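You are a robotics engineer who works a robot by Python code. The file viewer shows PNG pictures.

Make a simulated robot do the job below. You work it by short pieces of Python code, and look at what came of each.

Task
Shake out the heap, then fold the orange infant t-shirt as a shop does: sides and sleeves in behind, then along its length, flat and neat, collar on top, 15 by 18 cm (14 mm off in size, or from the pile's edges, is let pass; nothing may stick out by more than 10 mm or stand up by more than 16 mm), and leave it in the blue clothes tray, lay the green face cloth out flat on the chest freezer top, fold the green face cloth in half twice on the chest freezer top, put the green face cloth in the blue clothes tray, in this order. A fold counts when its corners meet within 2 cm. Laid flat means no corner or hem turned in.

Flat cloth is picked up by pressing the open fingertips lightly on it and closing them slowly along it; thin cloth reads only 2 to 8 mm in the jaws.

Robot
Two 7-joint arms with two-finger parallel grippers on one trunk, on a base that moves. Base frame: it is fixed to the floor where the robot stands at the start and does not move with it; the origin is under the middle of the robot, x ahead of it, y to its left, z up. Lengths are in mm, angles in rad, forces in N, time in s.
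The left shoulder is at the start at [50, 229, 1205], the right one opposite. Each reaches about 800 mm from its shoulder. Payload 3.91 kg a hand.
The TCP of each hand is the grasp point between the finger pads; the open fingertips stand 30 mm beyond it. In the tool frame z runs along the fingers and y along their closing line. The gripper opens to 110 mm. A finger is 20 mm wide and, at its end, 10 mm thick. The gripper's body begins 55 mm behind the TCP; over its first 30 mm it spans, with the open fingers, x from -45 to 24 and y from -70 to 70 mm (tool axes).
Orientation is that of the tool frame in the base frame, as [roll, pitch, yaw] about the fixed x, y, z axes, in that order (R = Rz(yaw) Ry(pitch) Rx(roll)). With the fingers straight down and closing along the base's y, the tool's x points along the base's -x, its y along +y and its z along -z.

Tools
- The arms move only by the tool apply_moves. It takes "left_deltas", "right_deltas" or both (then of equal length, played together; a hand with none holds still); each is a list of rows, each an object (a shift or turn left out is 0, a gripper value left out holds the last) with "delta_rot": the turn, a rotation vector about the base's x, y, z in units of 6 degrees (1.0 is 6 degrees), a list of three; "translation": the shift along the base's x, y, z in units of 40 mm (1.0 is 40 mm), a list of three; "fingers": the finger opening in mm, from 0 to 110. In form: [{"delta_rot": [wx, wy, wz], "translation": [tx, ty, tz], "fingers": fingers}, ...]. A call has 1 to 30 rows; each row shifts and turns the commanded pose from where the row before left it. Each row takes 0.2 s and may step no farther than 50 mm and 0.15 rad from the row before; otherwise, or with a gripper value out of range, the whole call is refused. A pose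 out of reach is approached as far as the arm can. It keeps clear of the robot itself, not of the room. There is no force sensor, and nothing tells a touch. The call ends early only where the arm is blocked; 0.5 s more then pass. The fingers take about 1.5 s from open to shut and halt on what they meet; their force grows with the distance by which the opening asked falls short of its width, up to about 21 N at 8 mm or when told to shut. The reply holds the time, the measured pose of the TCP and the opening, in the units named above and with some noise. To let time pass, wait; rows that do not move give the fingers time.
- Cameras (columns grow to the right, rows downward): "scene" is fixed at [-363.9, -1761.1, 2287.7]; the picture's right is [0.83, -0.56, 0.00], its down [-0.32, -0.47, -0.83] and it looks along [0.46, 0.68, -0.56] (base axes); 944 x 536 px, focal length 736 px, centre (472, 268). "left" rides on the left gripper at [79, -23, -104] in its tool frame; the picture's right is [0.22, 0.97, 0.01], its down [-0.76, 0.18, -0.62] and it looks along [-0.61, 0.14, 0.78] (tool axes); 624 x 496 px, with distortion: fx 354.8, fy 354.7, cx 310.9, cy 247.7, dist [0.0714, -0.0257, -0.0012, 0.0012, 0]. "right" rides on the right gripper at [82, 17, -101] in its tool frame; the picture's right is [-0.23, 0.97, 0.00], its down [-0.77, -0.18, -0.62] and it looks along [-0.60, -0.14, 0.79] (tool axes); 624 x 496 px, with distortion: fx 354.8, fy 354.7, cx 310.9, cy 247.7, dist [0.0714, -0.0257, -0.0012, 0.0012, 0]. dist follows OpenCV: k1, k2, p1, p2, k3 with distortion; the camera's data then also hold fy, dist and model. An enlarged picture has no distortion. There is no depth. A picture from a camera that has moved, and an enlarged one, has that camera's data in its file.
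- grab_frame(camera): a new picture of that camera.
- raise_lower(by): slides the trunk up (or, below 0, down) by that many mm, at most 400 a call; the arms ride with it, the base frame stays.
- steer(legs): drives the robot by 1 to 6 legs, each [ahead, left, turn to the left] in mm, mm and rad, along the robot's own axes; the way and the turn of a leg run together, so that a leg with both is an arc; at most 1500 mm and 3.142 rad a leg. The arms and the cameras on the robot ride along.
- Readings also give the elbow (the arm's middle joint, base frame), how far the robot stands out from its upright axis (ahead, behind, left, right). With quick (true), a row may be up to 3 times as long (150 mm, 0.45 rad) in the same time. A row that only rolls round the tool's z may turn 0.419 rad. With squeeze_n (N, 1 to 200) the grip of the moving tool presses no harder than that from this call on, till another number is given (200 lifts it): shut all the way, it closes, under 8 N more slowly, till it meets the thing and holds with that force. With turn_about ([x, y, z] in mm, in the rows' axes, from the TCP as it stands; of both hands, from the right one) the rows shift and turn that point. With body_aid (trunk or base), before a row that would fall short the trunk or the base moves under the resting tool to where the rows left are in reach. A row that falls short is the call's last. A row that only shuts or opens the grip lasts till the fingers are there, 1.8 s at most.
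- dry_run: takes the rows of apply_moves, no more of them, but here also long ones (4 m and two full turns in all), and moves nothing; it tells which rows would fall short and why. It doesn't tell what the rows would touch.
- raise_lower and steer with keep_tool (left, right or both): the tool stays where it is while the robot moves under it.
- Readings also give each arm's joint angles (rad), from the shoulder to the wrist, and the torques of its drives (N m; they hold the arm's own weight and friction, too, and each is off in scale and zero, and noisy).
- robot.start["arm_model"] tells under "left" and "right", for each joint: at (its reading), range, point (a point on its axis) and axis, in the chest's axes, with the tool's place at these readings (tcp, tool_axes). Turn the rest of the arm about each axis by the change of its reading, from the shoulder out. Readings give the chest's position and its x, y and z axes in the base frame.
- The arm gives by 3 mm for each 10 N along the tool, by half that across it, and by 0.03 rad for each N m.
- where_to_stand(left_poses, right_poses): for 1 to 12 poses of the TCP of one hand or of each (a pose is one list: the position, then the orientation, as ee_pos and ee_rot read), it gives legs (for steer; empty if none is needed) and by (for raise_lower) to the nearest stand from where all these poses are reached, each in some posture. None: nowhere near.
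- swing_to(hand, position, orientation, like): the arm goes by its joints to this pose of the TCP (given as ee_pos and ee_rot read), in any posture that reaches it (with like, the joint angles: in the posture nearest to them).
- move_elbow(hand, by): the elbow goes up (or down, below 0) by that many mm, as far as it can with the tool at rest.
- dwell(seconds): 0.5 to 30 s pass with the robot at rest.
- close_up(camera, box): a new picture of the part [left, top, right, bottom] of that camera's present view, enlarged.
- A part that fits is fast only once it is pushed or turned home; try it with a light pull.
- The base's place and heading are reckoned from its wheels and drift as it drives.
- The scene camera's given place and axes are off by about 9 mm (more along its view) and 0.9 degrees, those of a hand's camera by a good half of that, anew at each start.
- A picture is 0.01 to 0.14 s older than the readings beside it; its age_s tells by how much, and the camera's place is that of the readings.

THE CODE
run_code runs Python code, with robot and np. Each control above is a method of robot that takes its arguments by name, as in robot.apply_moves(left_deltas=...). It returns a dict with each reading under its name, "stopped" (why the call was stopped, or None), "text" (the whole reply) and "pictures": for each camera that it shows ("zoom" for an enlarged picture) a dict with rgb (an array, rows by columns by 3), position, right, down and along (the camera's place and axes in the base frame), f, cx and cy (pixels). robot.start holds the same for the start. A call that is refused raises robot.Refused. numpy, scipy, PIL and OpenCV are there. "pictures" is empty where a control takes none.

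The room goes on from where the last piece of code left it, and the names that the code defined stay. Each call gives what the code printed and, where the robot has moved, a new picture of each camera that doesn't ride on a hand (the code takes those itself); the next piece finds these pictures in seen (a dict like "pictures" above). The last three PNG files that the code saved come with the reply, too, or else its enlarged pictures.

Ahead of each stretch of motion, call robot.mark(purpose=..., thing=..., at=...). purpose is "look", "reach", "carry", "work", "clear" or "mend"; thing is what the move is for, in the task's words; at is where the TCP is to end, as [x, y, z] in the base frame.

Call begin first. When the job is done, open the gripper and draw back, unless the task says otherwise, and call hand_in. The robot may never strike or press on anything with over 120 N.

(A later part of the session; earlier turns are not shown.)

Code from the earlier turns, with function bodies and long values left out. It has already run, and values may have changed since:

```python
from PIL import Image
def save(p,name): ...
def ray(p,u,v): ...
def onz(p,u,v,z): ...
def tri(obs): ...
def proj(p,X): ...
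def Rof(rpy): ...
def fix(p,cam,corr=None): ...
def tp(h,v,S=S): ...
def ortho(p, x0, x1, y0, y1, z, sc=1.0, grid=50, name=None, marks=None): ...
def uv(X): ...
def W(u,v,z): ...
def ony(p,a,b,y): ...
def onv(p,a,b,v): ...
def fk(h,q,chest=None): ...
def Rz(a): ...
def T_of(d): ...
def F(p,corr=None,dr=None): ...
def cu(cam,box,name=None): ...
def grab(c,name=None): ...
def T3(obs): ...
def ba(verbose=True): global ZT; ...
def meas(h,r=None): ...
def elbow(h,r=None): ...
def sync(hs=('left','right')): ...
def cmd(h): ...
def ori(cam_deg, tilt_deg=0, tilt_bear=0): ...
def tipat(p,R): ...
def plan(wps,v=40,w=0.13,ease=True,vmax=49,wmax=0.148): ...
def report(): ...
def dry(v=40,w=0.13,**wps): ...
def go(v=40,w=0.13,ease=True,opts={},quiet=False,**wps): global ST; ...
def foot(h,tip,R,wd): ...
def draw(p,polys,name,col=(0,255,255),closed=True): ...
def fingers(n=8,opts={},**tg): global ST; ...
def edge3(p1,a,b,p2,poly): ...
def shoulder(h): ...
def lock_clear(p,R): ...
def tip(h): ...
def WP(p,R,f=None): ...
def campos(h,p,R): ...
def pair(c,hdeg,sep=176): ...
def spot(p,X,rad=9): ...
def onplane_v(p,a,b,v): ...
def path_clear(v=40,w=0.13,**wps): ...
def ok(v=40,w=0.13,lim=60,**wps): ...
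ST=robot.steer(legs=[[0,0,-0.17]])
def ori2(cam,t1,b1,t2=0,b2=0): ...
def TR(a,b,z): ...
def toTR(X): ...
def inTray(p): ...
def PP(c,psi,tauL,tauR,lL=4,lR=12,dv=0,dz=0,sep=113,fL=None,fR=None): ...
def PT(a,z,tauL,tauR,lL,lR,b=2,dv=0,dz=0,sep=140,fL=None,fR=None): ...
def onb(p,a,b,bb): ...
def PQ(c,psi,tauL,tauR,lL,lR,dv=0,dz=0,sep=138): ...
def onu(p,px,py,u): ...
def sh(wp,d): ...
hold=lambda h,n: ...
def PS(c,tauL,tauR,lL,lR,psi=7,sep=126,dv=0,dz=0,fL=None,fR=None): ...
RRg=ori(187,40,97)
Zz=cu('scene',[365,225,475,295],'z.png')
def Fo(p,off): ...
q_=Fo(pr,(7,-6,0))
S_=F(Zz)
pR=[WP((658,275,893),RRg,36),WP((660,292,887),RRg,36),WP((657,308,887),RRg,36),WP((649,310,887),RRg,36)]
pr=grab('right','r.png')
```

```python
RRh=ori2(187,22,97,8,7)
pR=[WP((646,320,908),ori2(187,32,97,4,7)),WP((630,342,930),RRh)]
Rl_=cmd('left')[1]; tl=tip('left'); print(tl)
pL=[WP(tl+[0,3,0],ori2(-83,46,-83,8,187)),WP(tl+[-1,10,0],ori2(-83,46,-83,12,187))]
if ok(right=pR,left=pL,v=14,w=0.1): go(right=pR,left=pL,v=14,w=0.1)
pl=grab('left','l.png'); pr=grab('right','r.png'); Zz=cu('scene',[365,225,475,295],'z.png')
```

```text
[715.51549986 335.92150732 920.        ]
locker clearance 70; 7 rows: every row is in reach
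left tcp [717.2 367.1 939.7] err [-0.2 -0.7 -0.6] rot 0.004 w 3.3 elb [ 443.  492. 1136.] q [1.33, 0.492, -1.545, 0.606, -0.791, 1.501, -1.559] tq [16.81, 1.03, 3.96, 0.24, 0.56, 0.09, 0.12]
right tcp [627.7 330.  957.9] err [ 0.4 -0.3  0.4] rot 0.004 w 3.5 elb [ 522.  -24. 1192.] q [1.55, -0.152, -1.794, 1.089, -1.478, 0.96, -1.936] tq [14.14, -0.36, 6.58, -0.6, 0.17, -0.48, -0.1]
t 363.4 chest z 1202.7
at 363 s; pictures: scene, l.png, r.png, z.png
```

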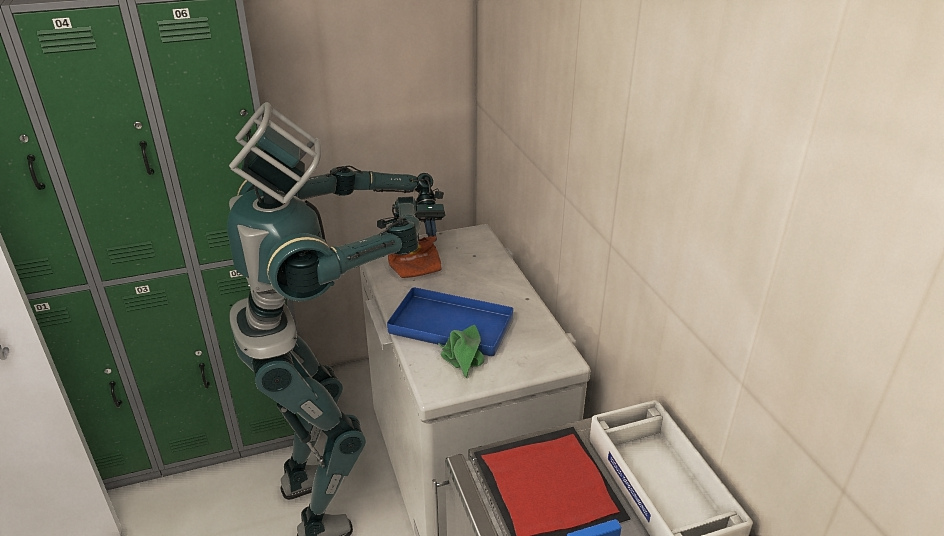

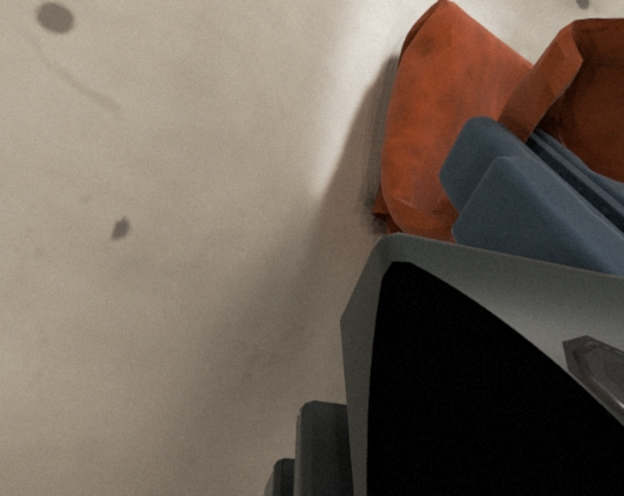

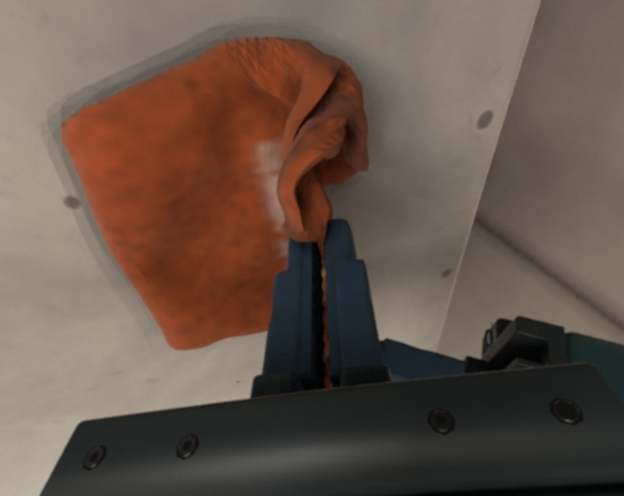

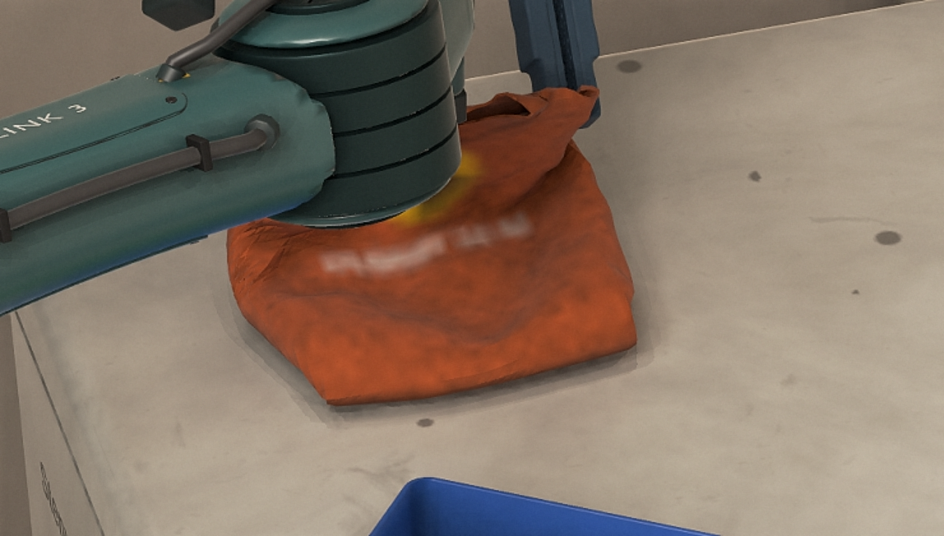

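```python
RRi=ori2(187,28,97,10,7)
pR=[WP((622,372,922),ori2(187,24,97,10,7)),WP((618,396,900),RRi)]
pL=[WP((711,360,912),ori2(-83,46,-83,12,187)),WP((709,372,897),ori2(-83,46,-83,12,187))]
if ok(right=pR,left=pL,v=12,w=0.1): go(right=pR,left=pL,v=12,w=0.1)
pl=grab('left','l.png'); pr=grab('right','r.png'); Zz=cu('scene',[365,225,475,295],'z.png')
```

```text
locker clearance 81; 7 rows: every row is in reach
left tcp [711.  394.6 916.3] err [-0.9  0.7 -1. ] rot 0.003 w 3.5 elb [ 445.  483. 1124.] q [1.29, 0.461, -1.539, 0.452, -0.796, 1.566, -1.672] tq [17.2, 0.5, 4.18, 0.39, 1.06, -0.58, 0.21]
right tcp [617.2 380.  926. ] err [ 2.5 -1.5 -0.1] rot 0.004 w 3.7 elb [ 505.   11. 1161.] q [1.445, -0.271, -1.812, 0.946, -1.539, 0.815, -1.941] tq [12.89, -3.27, 6.52, 1.84, 0.64, -0.85, -0.13]
t 365.3 chest z 1202.7
at 366 s; pictures: scene, l.png, r.png, z.png
```

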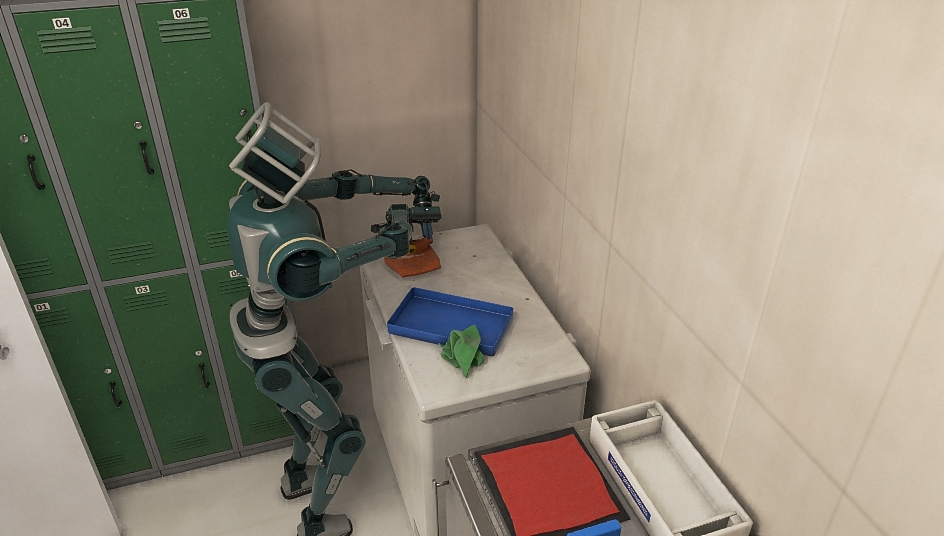

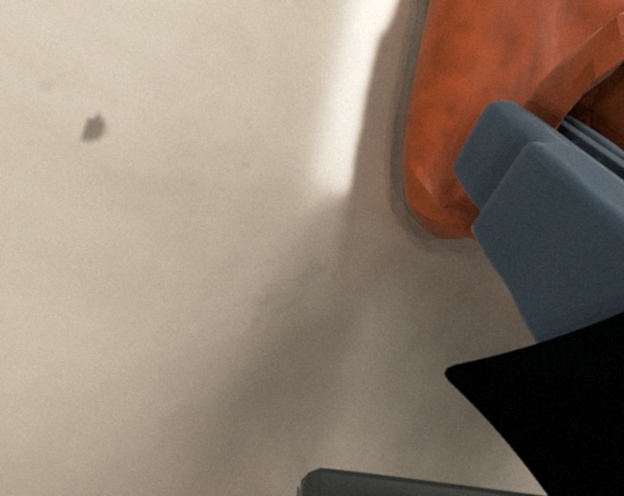

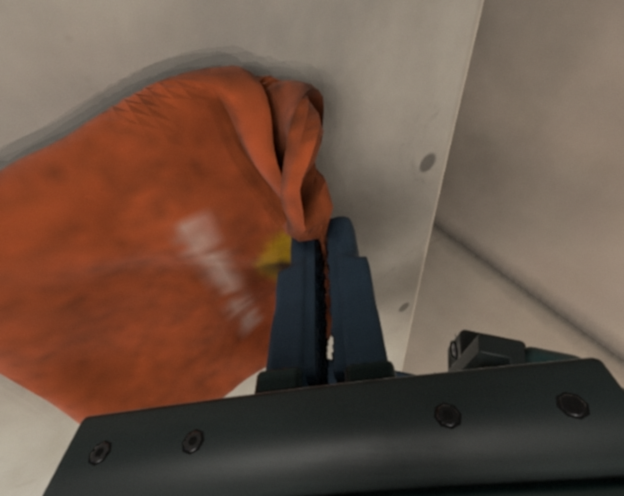

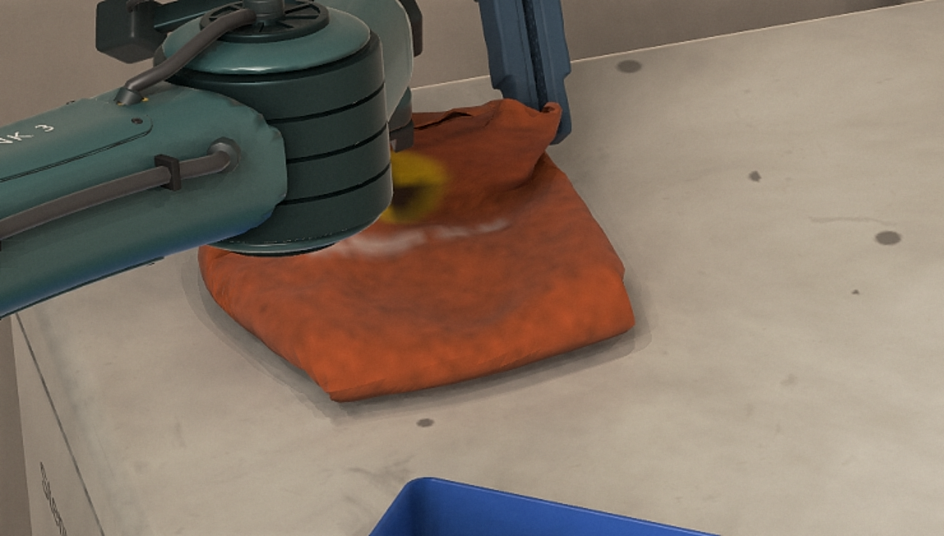

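```python
def camtool(p,h):
    P0=np.array(ST[h+'_ee_pos']) if h+'_ee_pos' in ST else None
    return P0
print([k for k in ST if 'left' in k][:20])
print({k:(v if not hasattr(v,'shape') or v.size<10 else v.shape) for k,v in pl.items()})
pm,Rm=meas('left'); q=F(pl)
print('cam in tool',(Rm.T@(q['position']-pm)).round(1),(Rm.T@q['along']).round(3),(Rm.T@q['right']).round(3))
print('tip projects at',proj(q,np.array([pm+Rm@np.array([10,0,30.])])))
pm,Rm=meas('right'); q=F(pr)
print('cam in tool',(Rm.T@(q['position']-pm)).round(1),(Rm.T@q['along']).round(3),(Rm.T@q['right']).round(3))
print('tip projects at',proj(q,np.array([pm+Rm@np.array([10,0,30.])])))
Zz=cu('scene',[370,175,470,255],'z.png')
```

```text
['left_ee_pos', 'left_ee_rot', 'left_gripper_width', 'left_joint angles', 'left_joint torques', 'left_elbow', "left joints allow a turn about the tool's z of", 'trunk travel left (down, up)']
{'position': array([865.5, 206. , 967.9]), 'right': array([-0.9398,  0.0421,  0.339 ]), 'down': array([ 0.0181,  0.9971, -0.0732]), 'along': array([-0.3411, -0.0627, -0.9379]), 'f': 354.8, 'cx': 310.9, 'cy': 247.7, 'fy': 354.7, 'dist': array([ 0.0714, -0.0257, -0.0012,  0.0012,  0.    ]), 'model': 'radial', 'age_s': 0.11, 'rgb': (496, 624, 3), 'cam': 'left', 'st': 3}
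cam in tool [ 28.2 -59.8 -62.5] [-0.623  0.133  0.771] [0.23  0.973 0.018]
tip projects at [[535.98642295 110.16889458]]
cam in tool [ 91.3  13.9 -95.8] [-0.593 -0.134  0.794] [-0.218  0.976  0.002]
tip projects at [[321.26701359 221.5832542 ]]
at 367 s; pictures: z.png
```

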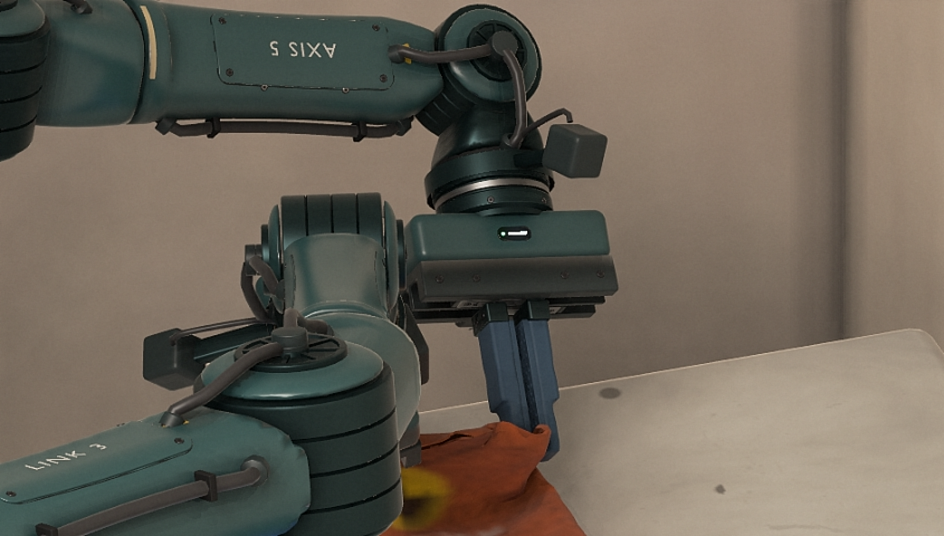

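```python
Rl_=cmd('left')[1]; tl=tip('left'); tr=tip('right')
RRj=ori2(187,36,97,10,7)
pR=[WP(tr+[0,4,-4],RRi,16),WP(tr+[-3,24,-14],ori2(187,32,97,10,7),16),WP(tr+[-6,50,-16],RRj,14),WP(tr+[-14,52,30],RRj,14)]
pL=[WP(tl+[0,2,-2],Rl_,20),WP(tl+[-1,22,-2],ori2(-83,42,-83,10,187),22),WP(tl+[2,52,10],ori2(-83,34,-83,8,187),24),WP(tl+[14,56,70],ori2(-83,20,-83,6,187),28)]
if ok(right=pR,left=pL,v=[1.6,12,14,22],w=0.1): go(right=pR,left=pL,v=[1.6,12,14,22],w=0.1)
pl=grab('left','l.png'); pr=grab('right','r.png'); Zz=cu('scene',[365,225,475,295],'z.png')
```

```text
locker clearance 74; 12 rows: every row is in reach
left tcp [725.  438.2 994.6] err [ 0.2 -0.3 -0.4] rot 0.006 w 27.9 elb [ 436.  515. 1206.] q [1.59, 0.579, -1.77, 0.787, -1.061, 1.475, -1.388] tq [16.63, 0.47, 4.75, -1.15, 0.28, 0.01, 0.11]
right tcp [601.6 429.7 953.9] err [ 0.3 -0.3  0.1] rot 0.006 w 14.1 elb [ 492.   35. 1159.] q [1.422, -0.361, -1.738, 0.85, -1.513, 0.752, -1.984] tq [12.78, -1.78, 5.74, -0.06, 0.11, -0.77, -0.14]
t 370.5 chest z 1204.5
at 371 s; pictures: scene, l.png, r.png, z.png
```

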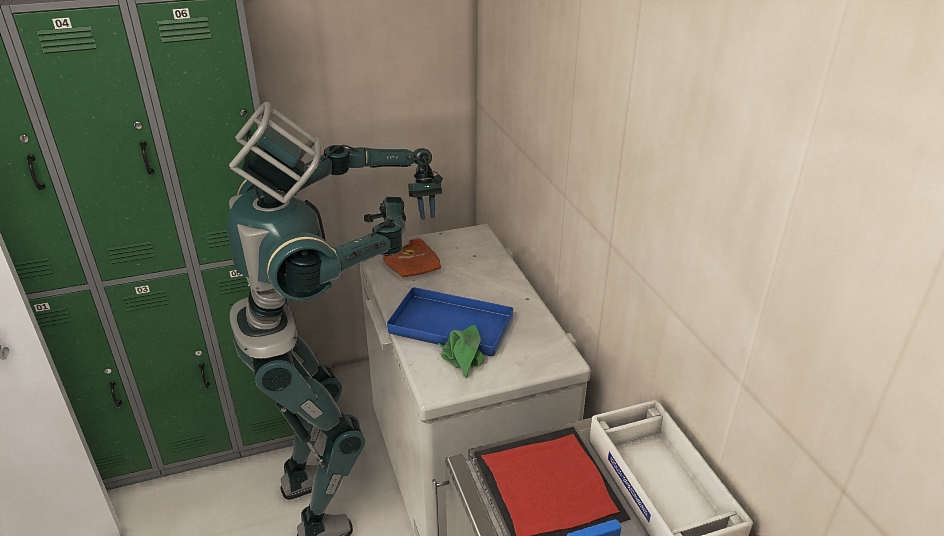

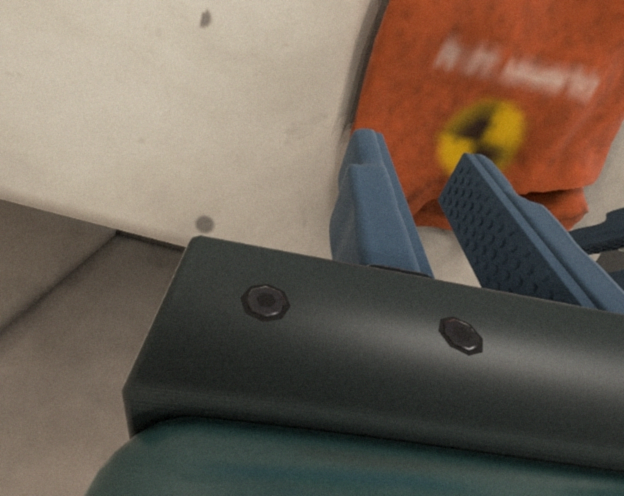

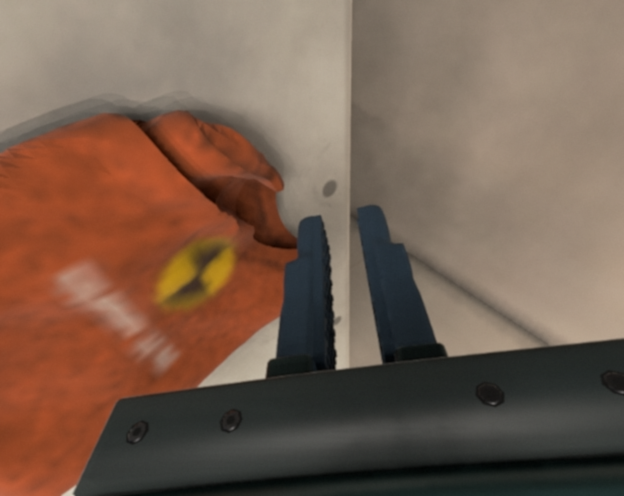

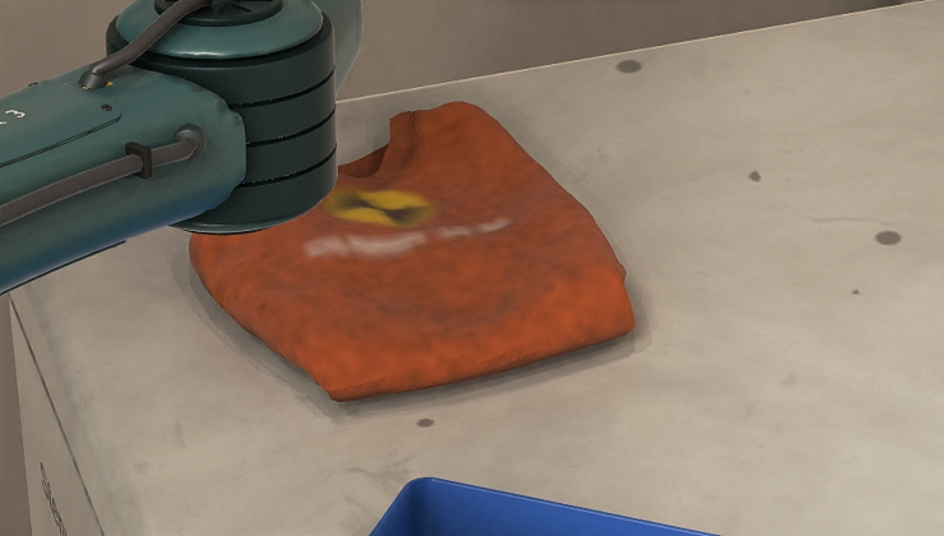

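```python
a1=ortho(F(Zz),500,780,220,480,865,1.8,grid=25); a2=ortho(F(pr),500,780,220,480,865,1.8,grid=25); a3=ortho(F(pl),500,780,220,480,865,1.8,grid=25)
Image.fromarray(np.vstack([np.hstack([a1,a2]),np.hstack([a3,a3*0])])).save('o1.png')
```

```text
at 371 s; pictures: o1.png
```

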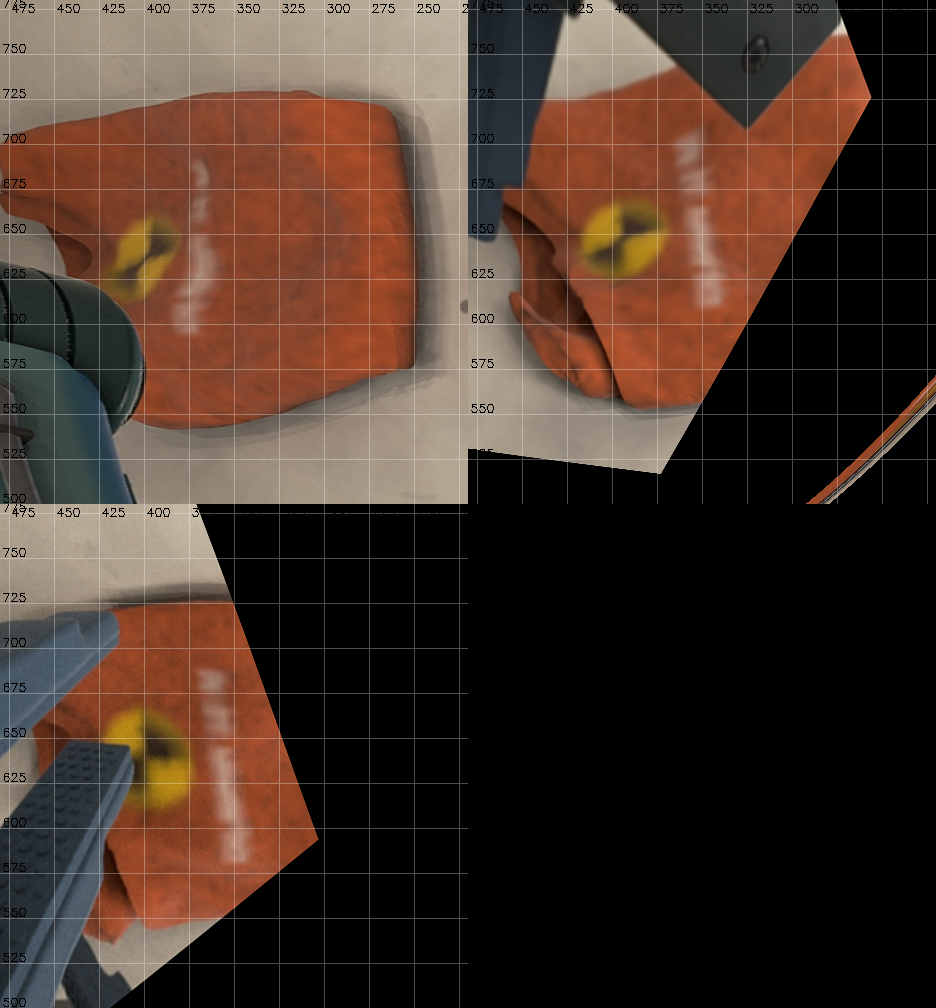

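```python
RLv=ori2(7,0,97,10,187)
pL=[WP((690,385,950),ori2(-40,8,-83,8,187),44),WP((645,338,900),RLv,50),WP((643,335,868),RLv,50),WP((668,415,868),RLv,50),WP((672,440,905),ori2(7,6,-83,12,187),44),WP((668,535,925),ori2(7,22,-83,14,187),36)]
pR=[WP((570,390,985),ori2(187,24,97,8,7),20),WP((535,300,1010),ori2(187,12,97,8,7),26),WP((520,250,1020),ori2(187,6,97,10,7),30)]+[(None,None,None)]*3
vv=[30,30,14,20,24,30]
print(ok(left=pL,right=pR,v=vv,w=0.14))
```

```text
locker clearance 66; 26 rows: every row is in reach
True
at 371 s; pictures: scene
```

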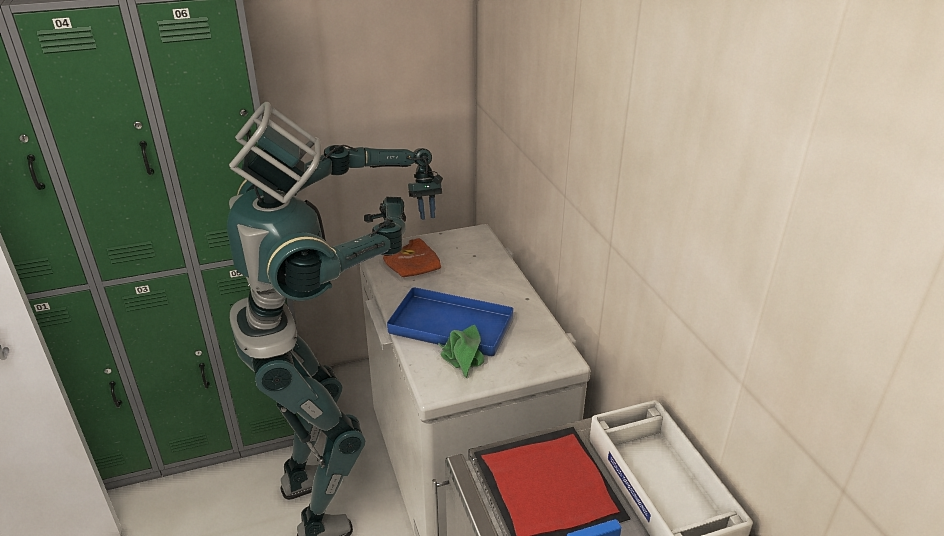

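```python
robot.mark(purpose='mend',thing='orange infant t-shirt',at=W(650,338,930).tolist())
go(left=[pL[0],WP((648,338,915),RLv,50)],right=[pR[0],pR[2]],v=30,w=0.14)
pl=grab('left','l.png'); pr=grab('right','r.png'); Zz=cu('scene',[365,225,475,295],'z.png')
a1=ortho(F(Zz),500,780,220,500,870,1.7,grid=25); a2=ortho(F(pr),500,780,220,500,870,1.7,grid=25); a3=ortho(F(pl),500,780,220,500,870,1.7,grid=25)
Image.fromarray(np.vstack([np.hstack([a1,a2]),np.hstack([a3,a3*0])])).save('o1.png')
```

```text
left tcp [653.3 338.3 944.2] err [ 0.1 -0.3 -0.3] rot 0.007 w 49.3 elb [ 449.  492. 1240.] q [1.735, 0.48, -2.1, 1.304, -1.175, 1.314, 0.714] tq [14.93, 0.16, 5.81, -1.86, 0.01, 0.14, 0.08]
right tcp [ 515.   246.4 1049.1] err [-0.3  0.1 -0.3] rot 0.006 w 29.9 elb [ 516.  -67. 1304.] q [1.915, -0.012, -1.785, 1.714, -1.445, 1.23, -1.466] tq [11.51, 2.76, 6.72, -1.74, -0.09, -0.22, -0.16]
t 373.9 chest z 1203.7
at 374 s; pictures: scene, r.png, z.png, o1.png
```

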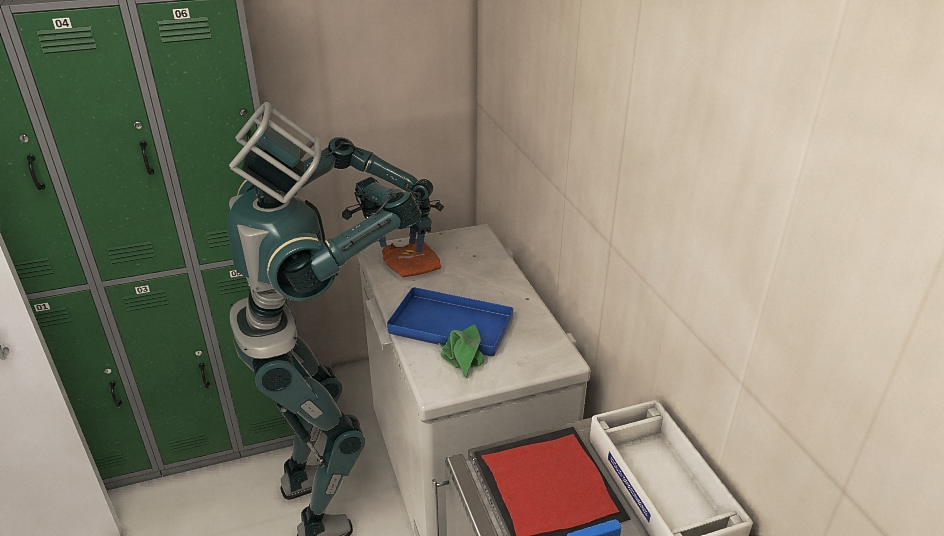

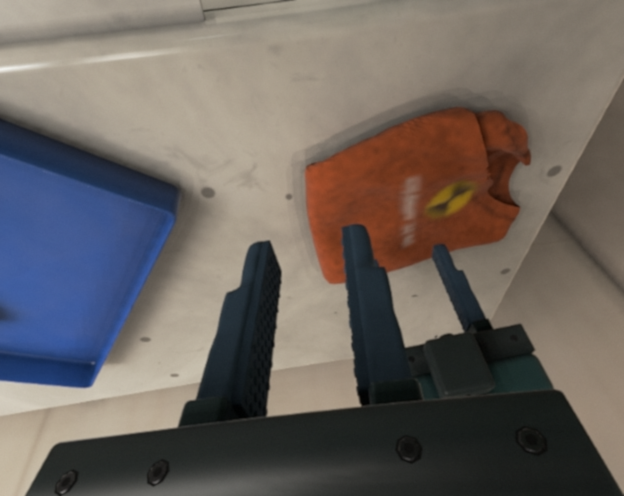

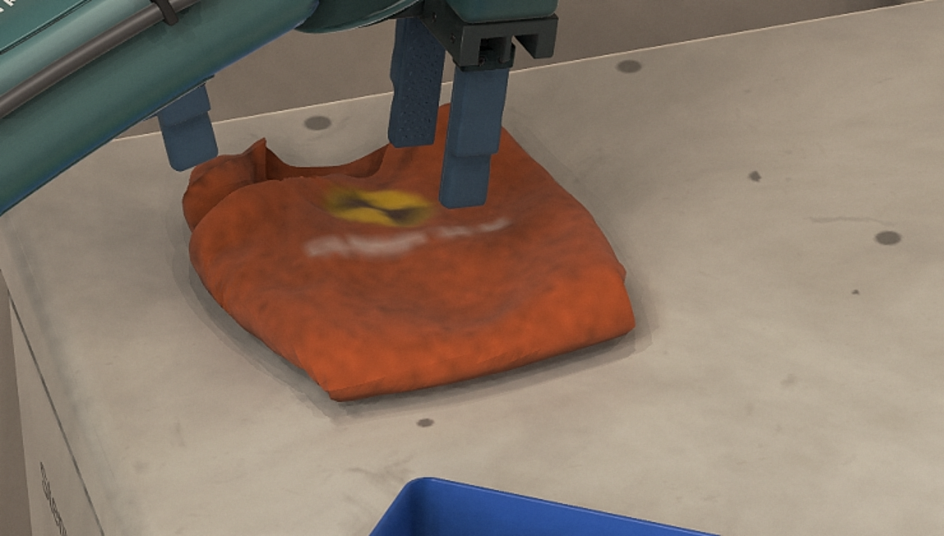

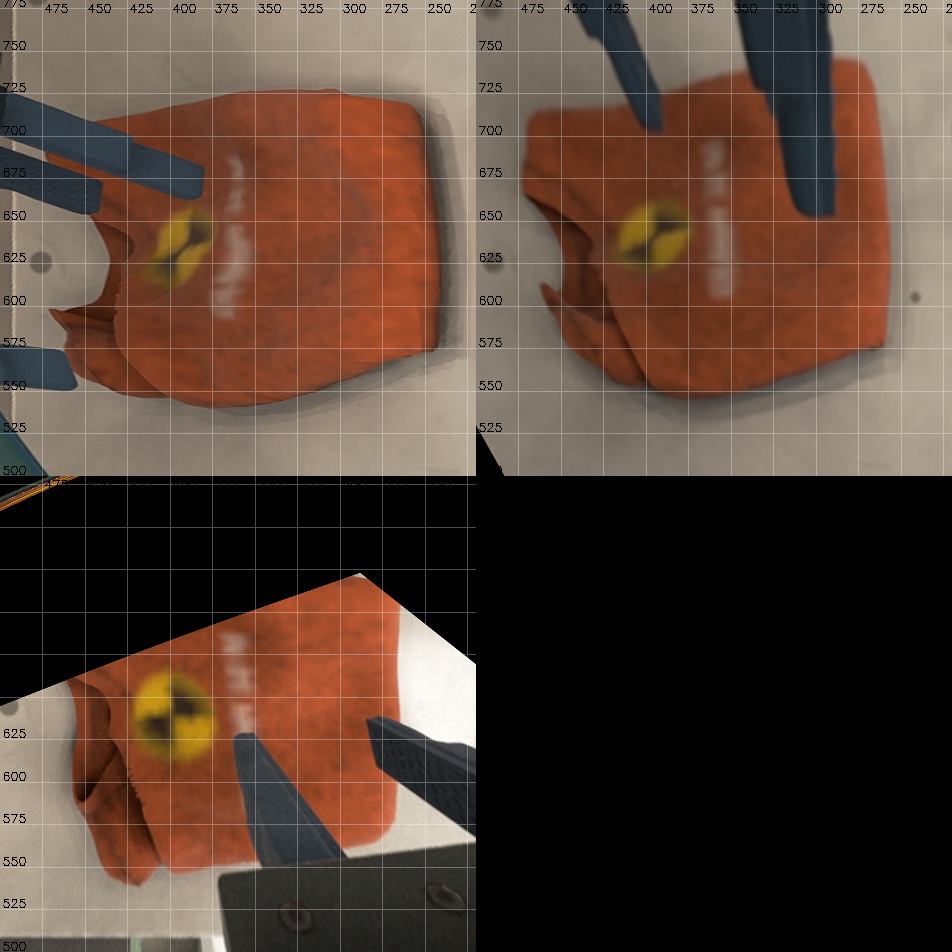

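```python
pL=[WP((643,337,885),RLv,50),WP((643,337,866),RLv,50)]
go(left=pL,v=[20,12],quiet=True)
go(left=[WP((668,415,866),RLv,50)],v=18,quiet=True)
pL=[WP((670,425,900),ori2(7,2,-83,12,187),48),WP((672,490,935),ori2(7,14,-83,14,187),40),WP((676,540,915),ori2(7,24,-83,14,187),36)]
if ok(left=pL,v=28): go(left=pL,v=28)
pl=grab('left','l.png'); pr=grab('right','r.png'); Zz=cu('scene',[355,215,465,285],'z.png')
```

```text
locker clearance 67; 8 rows: left hand would fall short: row 8 (row 8: joint 4 at its end (1 is at the shoulder); short by 8.0 mm and 0.017 rad; the last pose is in reach with the trunk moved by -50.0 mm; with body_aid the robot looks for a place from which the rows are in reach)
at 377 s; pictures: scene, l.png, r.png, z.png
```

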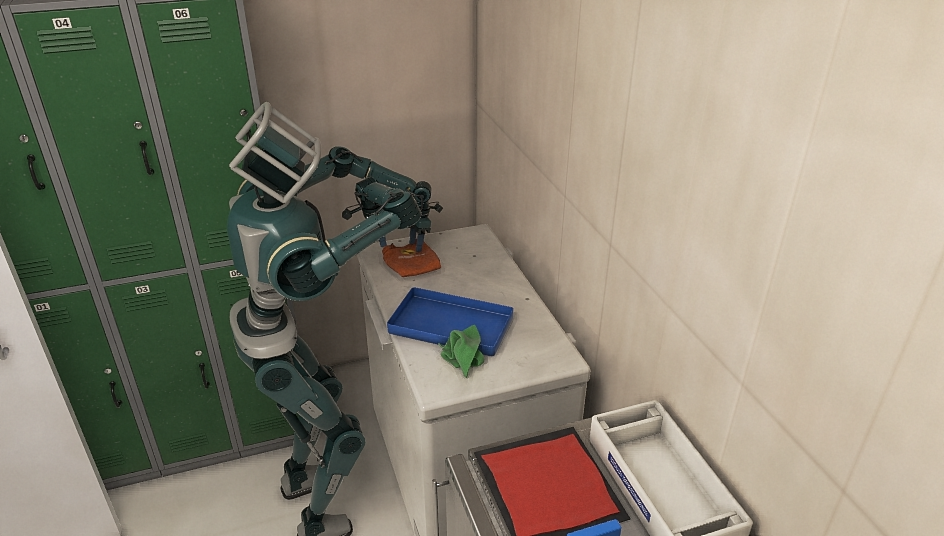

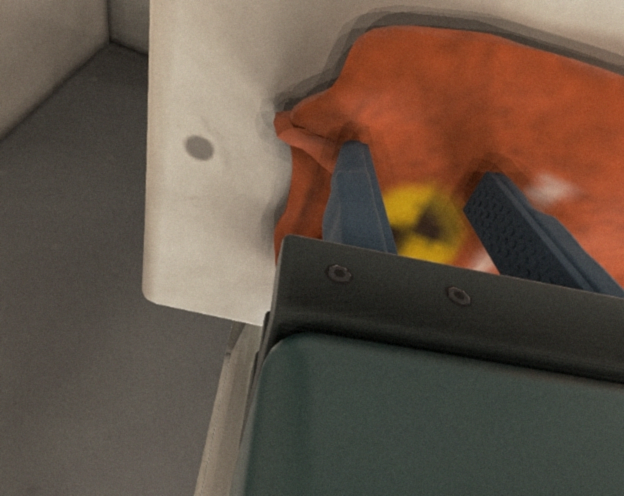

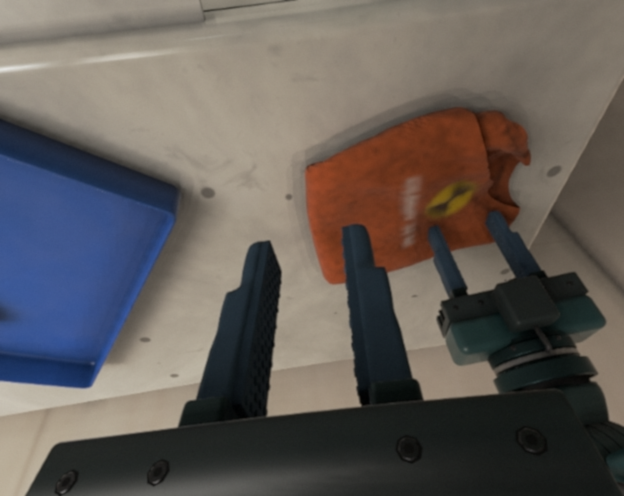

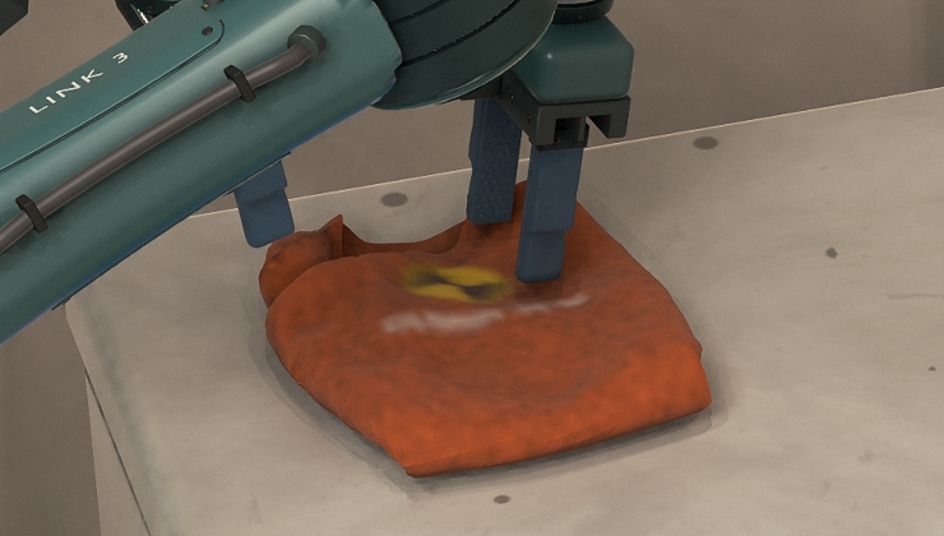

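```python
go(left=[WP((662,395,880),RLv,50),WP((646,345,878),RLv,50),WP((644,338,857),RLv,50)],v=[16,22,11],quiet=True)
go(left=[WP((668,412,857),RLv,50)],v=16)
pl=grab('left','l.png'); Zz=cu('scene',[355,215,465,285],'z.png')
```

```text
left tcp [672.6 411.8 886.4] err [-0.6 -0.8 -0.1] rot 0.006 w 49.1 elb [ 446.  500. 1199.] q [1.588, 0.513, -2.11, 1.068, -1.194, 1.279, 0.473] tq [15.78, 0.42, 4.21, -1.66, -0.18, 0.08, 0.15]
right tcp [ 514.9  246.4 1049.1] err [-0.4  0.1 -0.3] rot 0.006 w 29.9 elb [ 516.  -67. 1304.] q [1.915, -0.012, -1.785, 1.716, -1.445, 1.23, -1.466] tq [11.66, 2.41, 6.64, -1.93, -0.12, -0.23, -0.11]
t 380.3 chest z 1203.8
at 380 s; pictures: scene, l.png, z.png
```

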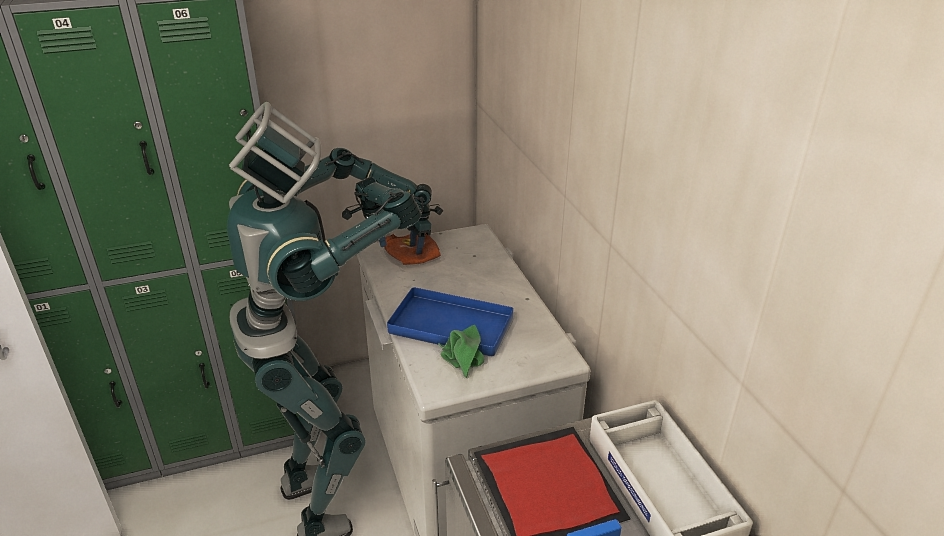

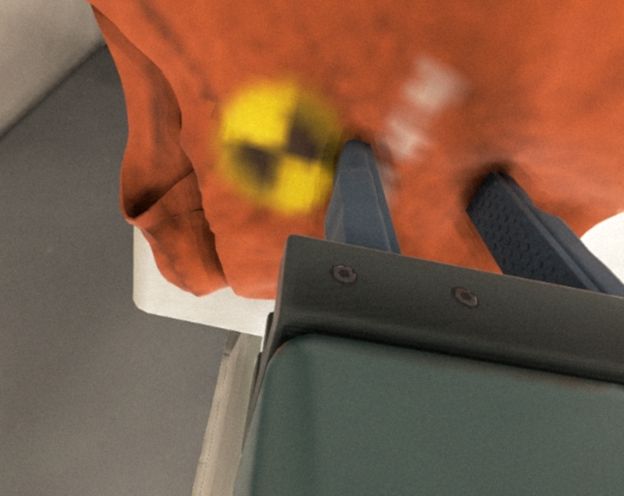

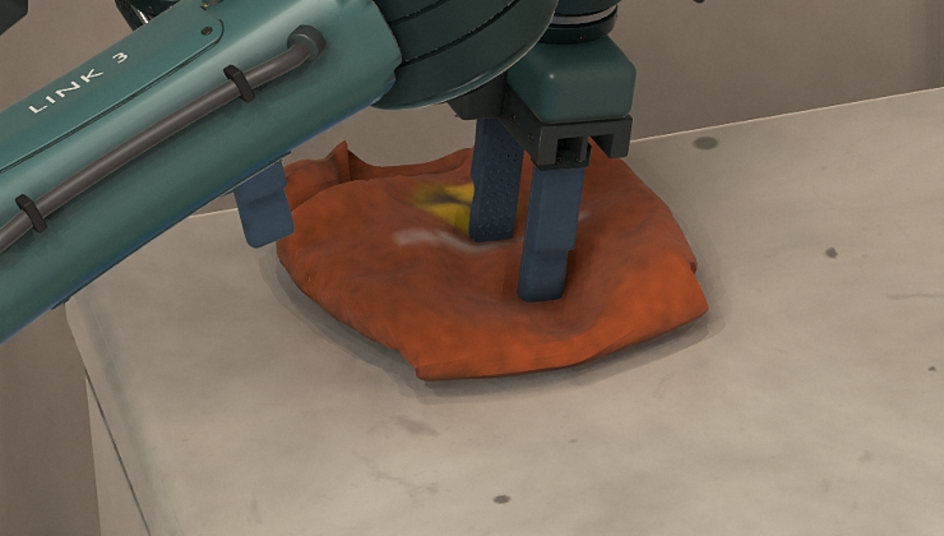

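```python
RLv2=ori2(7,3,-83,10,187)
pL=[WP((668,425,893),RLv,50),WP((662,500,900),RLv2,52)]
if ok(left=pL,v=26): go(left=pL,v=26)
pl=grab('left'); Zz=cu('scene',[355,215,465,285],'z.png')
draw(pl,foot('left',(655,511,856),RLv2,52),'l.png')
a3=ortho(F(pl),540,780,400,580,860,2.5,grid=25,name='o1.png')
```

```text
locker clearance 60; 6 rows: every row is in reach
left tcp [666.7 501.6 928.7] err [-0.3 -0.5 -0.8] rot 0.008 w 51.3 elb [ 414.  543. 1213.] q [1.646, 0.686, -2.072, 1.019, -1.175, 1.374, 0.264] tq [14.5, -0.91, 5.07, -2.05, 0.06, 0.22, 0.07]
right tcp [ 514.8  246.5 1049.2] err [-0.4  0.2 -0.2] rot 0.006 w 29.9 elb [ 516.  -67. 1304.] q [1.915, -0.012, -1.785, 1.716, -1.445, 1.23, -1.466] tq [11.74, 2.24, 6.6, -1.9, -0.13, -0.2, -0.12]
t 382.0 chest z 1203.8
at 382 s; pictures: scene, z.png, l.png, o1.png
```

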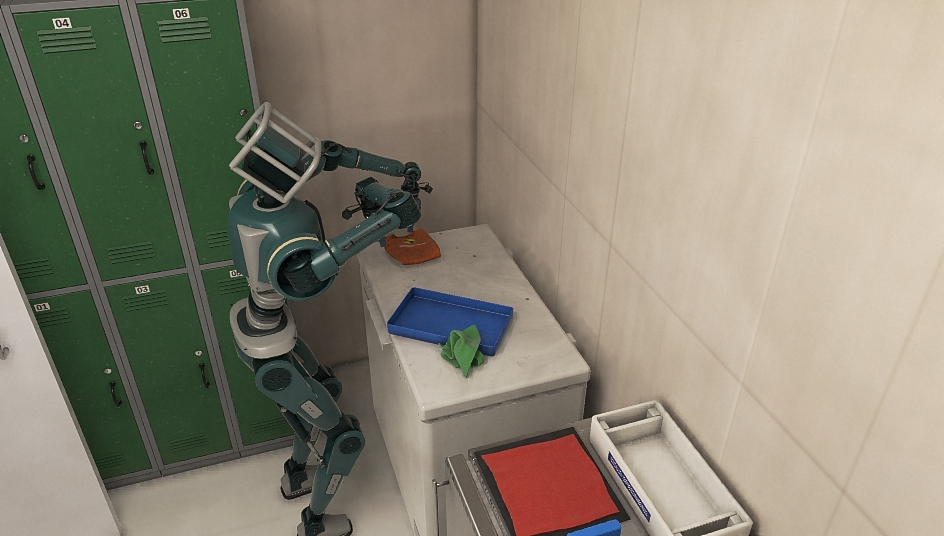

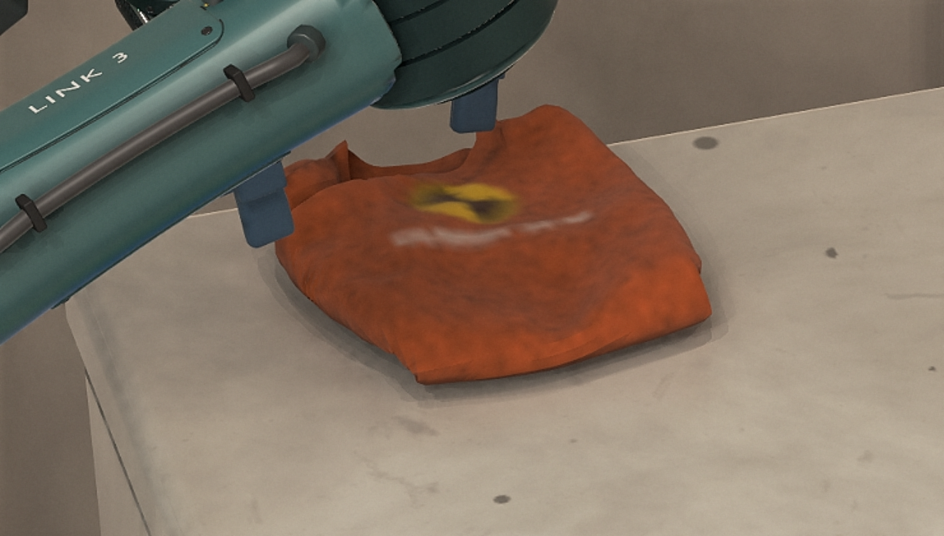

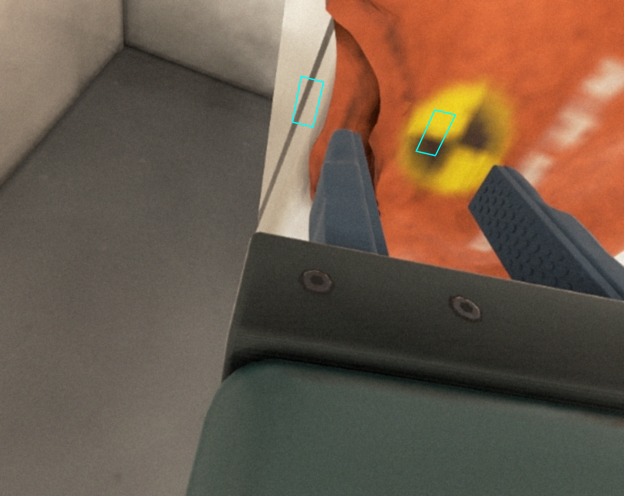

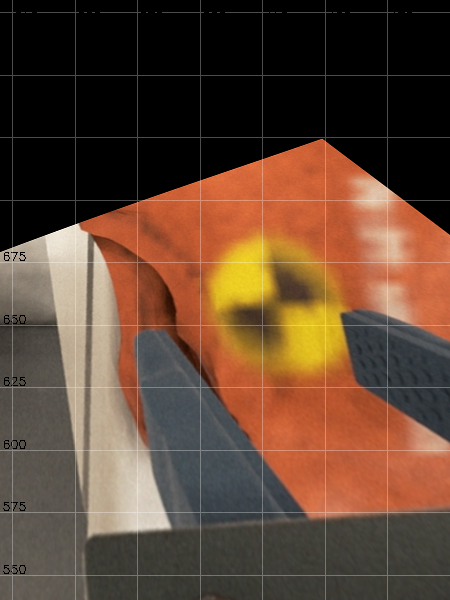

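```python
RLv2=ori2(7,1,-83,12,187)
go(left=[WP((656,515,868),RLv2,48),WP((655,516,851.5),RLv2,48)],v=[20,10],quiet=True)
fingers(7,left=0)
pL=[WP((658,508,900),RLv2),WP((662,470,965),ori2(7,6,97,10,187)),WP((669,400,1010),ori2(7,12,97,6,187)),WP((676,330,1012),ori2(7,18,97,2,187))]
pR=[WP((505,240,1025),ori2(187,6,97,14,7)),WP((480,225,1030),ori2(187,6,97,20,7)),(None,None,None),(None,None,None)]
if ST['left_gripper_width']>1 and ok(left=pL,right=pR,v=26): go(left=pL,right=pR,v=26)
pl=grab('left','l.png'); pr=grab('right','r.png'); Zz=cu('scene',[345,195,485,295],'z.png')
```

```text
left tcp [661.3 516.2 880.5] err [ 0.1 -1.  -0.3] rot 0.002 w 6.4 elb [ 426.  530. 1188.] q [1.552, 0.627, -2.126, 0.89, -1.141, 1.332, 0.188] tq [14.47, 0.37, 3.9, -2.14, -0.16, 0.14, 0.11]
right tcp [ 514.8  246.4 1049.2] err [-0.5  0.1 -0.2] rot 0.006 w 29.9 elb [ 516.  -67. 1304.] q [1.915, -0.01, -1.784, 1.714, -1.445, 1.23, -1.466] tq [11.67, 2.33, 6.66, -1.88, -0.13, -0.23, -0.11]
t 390.9 chest z 1203.4
locker clearance 62; 13 rows: every row is in reach
left tcp [ 678.4  319.6 1039.8] err [ 0.3 -1.3 -0.7] rot 0.008 w 1.8 elb [ 460.  437. 1300.] q [1.932, 0.29, -2.135, 1.272, -1.276, 1.529, 0.866] tq [15.34, 0.61, 5.38, -3.12, -0.21, 0.31, 0.06]
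right tcp [ 470.3  221.1 1058.3] err [0.1 0.4 0.3] rot 0.007 w 29.9 elb [ 502.  -72. 1338.] q [2.035, 0.0, -1.789, 1.997, -1.595, 1.225, -1.159] tq [10.12, 3.13, 6.06, -1.96, -0.29, -0.12, -0.12]
t 393.9 chest z 1203.2
at 394 s; pictures: scene, l.png, r.png, z.png
```

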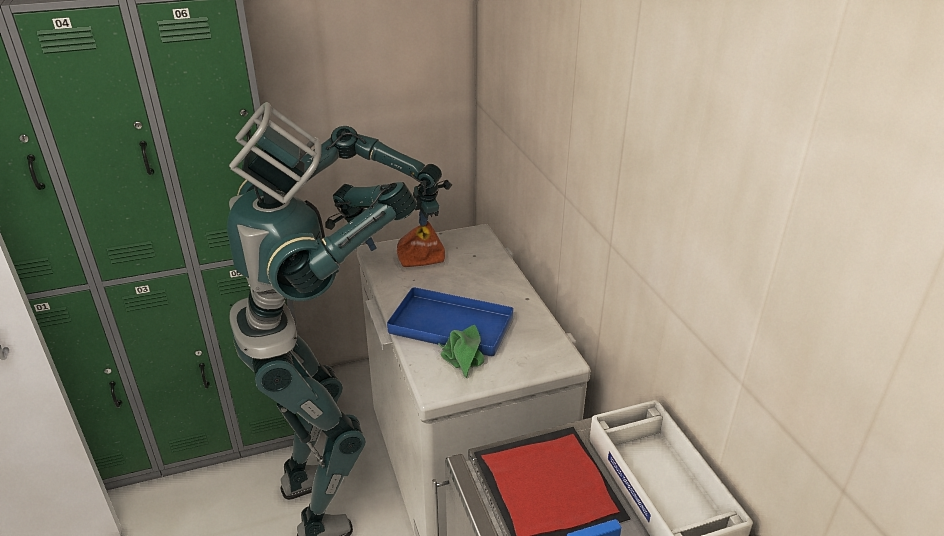

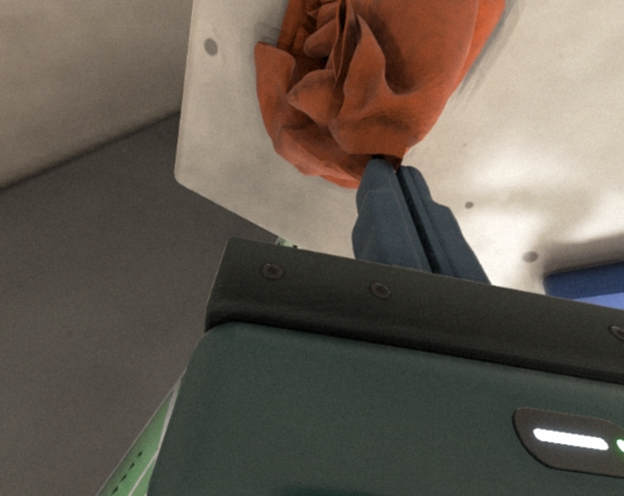

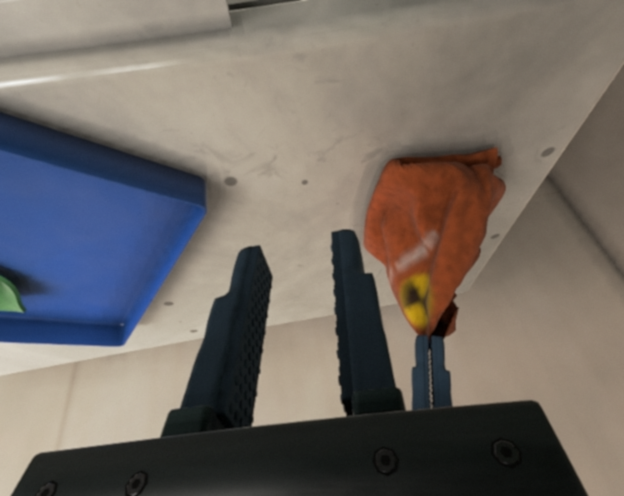

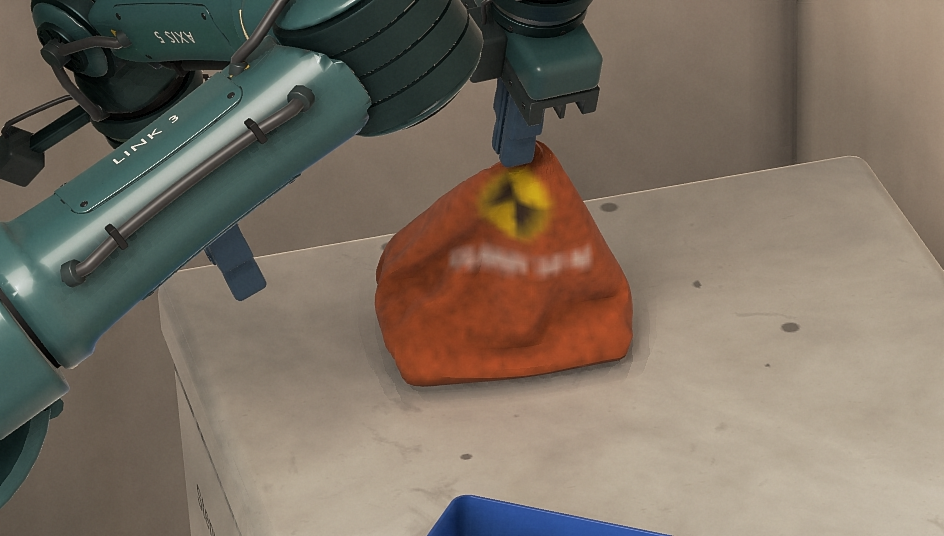

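```python
pL=[WP((683,255,985),ori2(7,22,97,0,187)),WP((689,200,928),ori2(7,22,97,0,187)),WP((692,172,882),ori2(7,20,97,0,187))]
if ok(left=pL,v=24): go(left=pL,v=24)
pl=grab('left','l.png'); pr=grab('right','r.png'); Zz=cu('scene',[355,215,485,305],'z.png')
```

```text
locker clearance 93; 10 rows: left hand would fall short: row 10 (row 10: the arm would meet the other arm; short by 11.0 mm and 0.0 rad; the last pose is in reach with the trunk moved by -50.0 mm; with body_aid the robot looks for a place from which the rows are in reach)
at 394 s; pictures: scene, l.png, r.png, z.png
```

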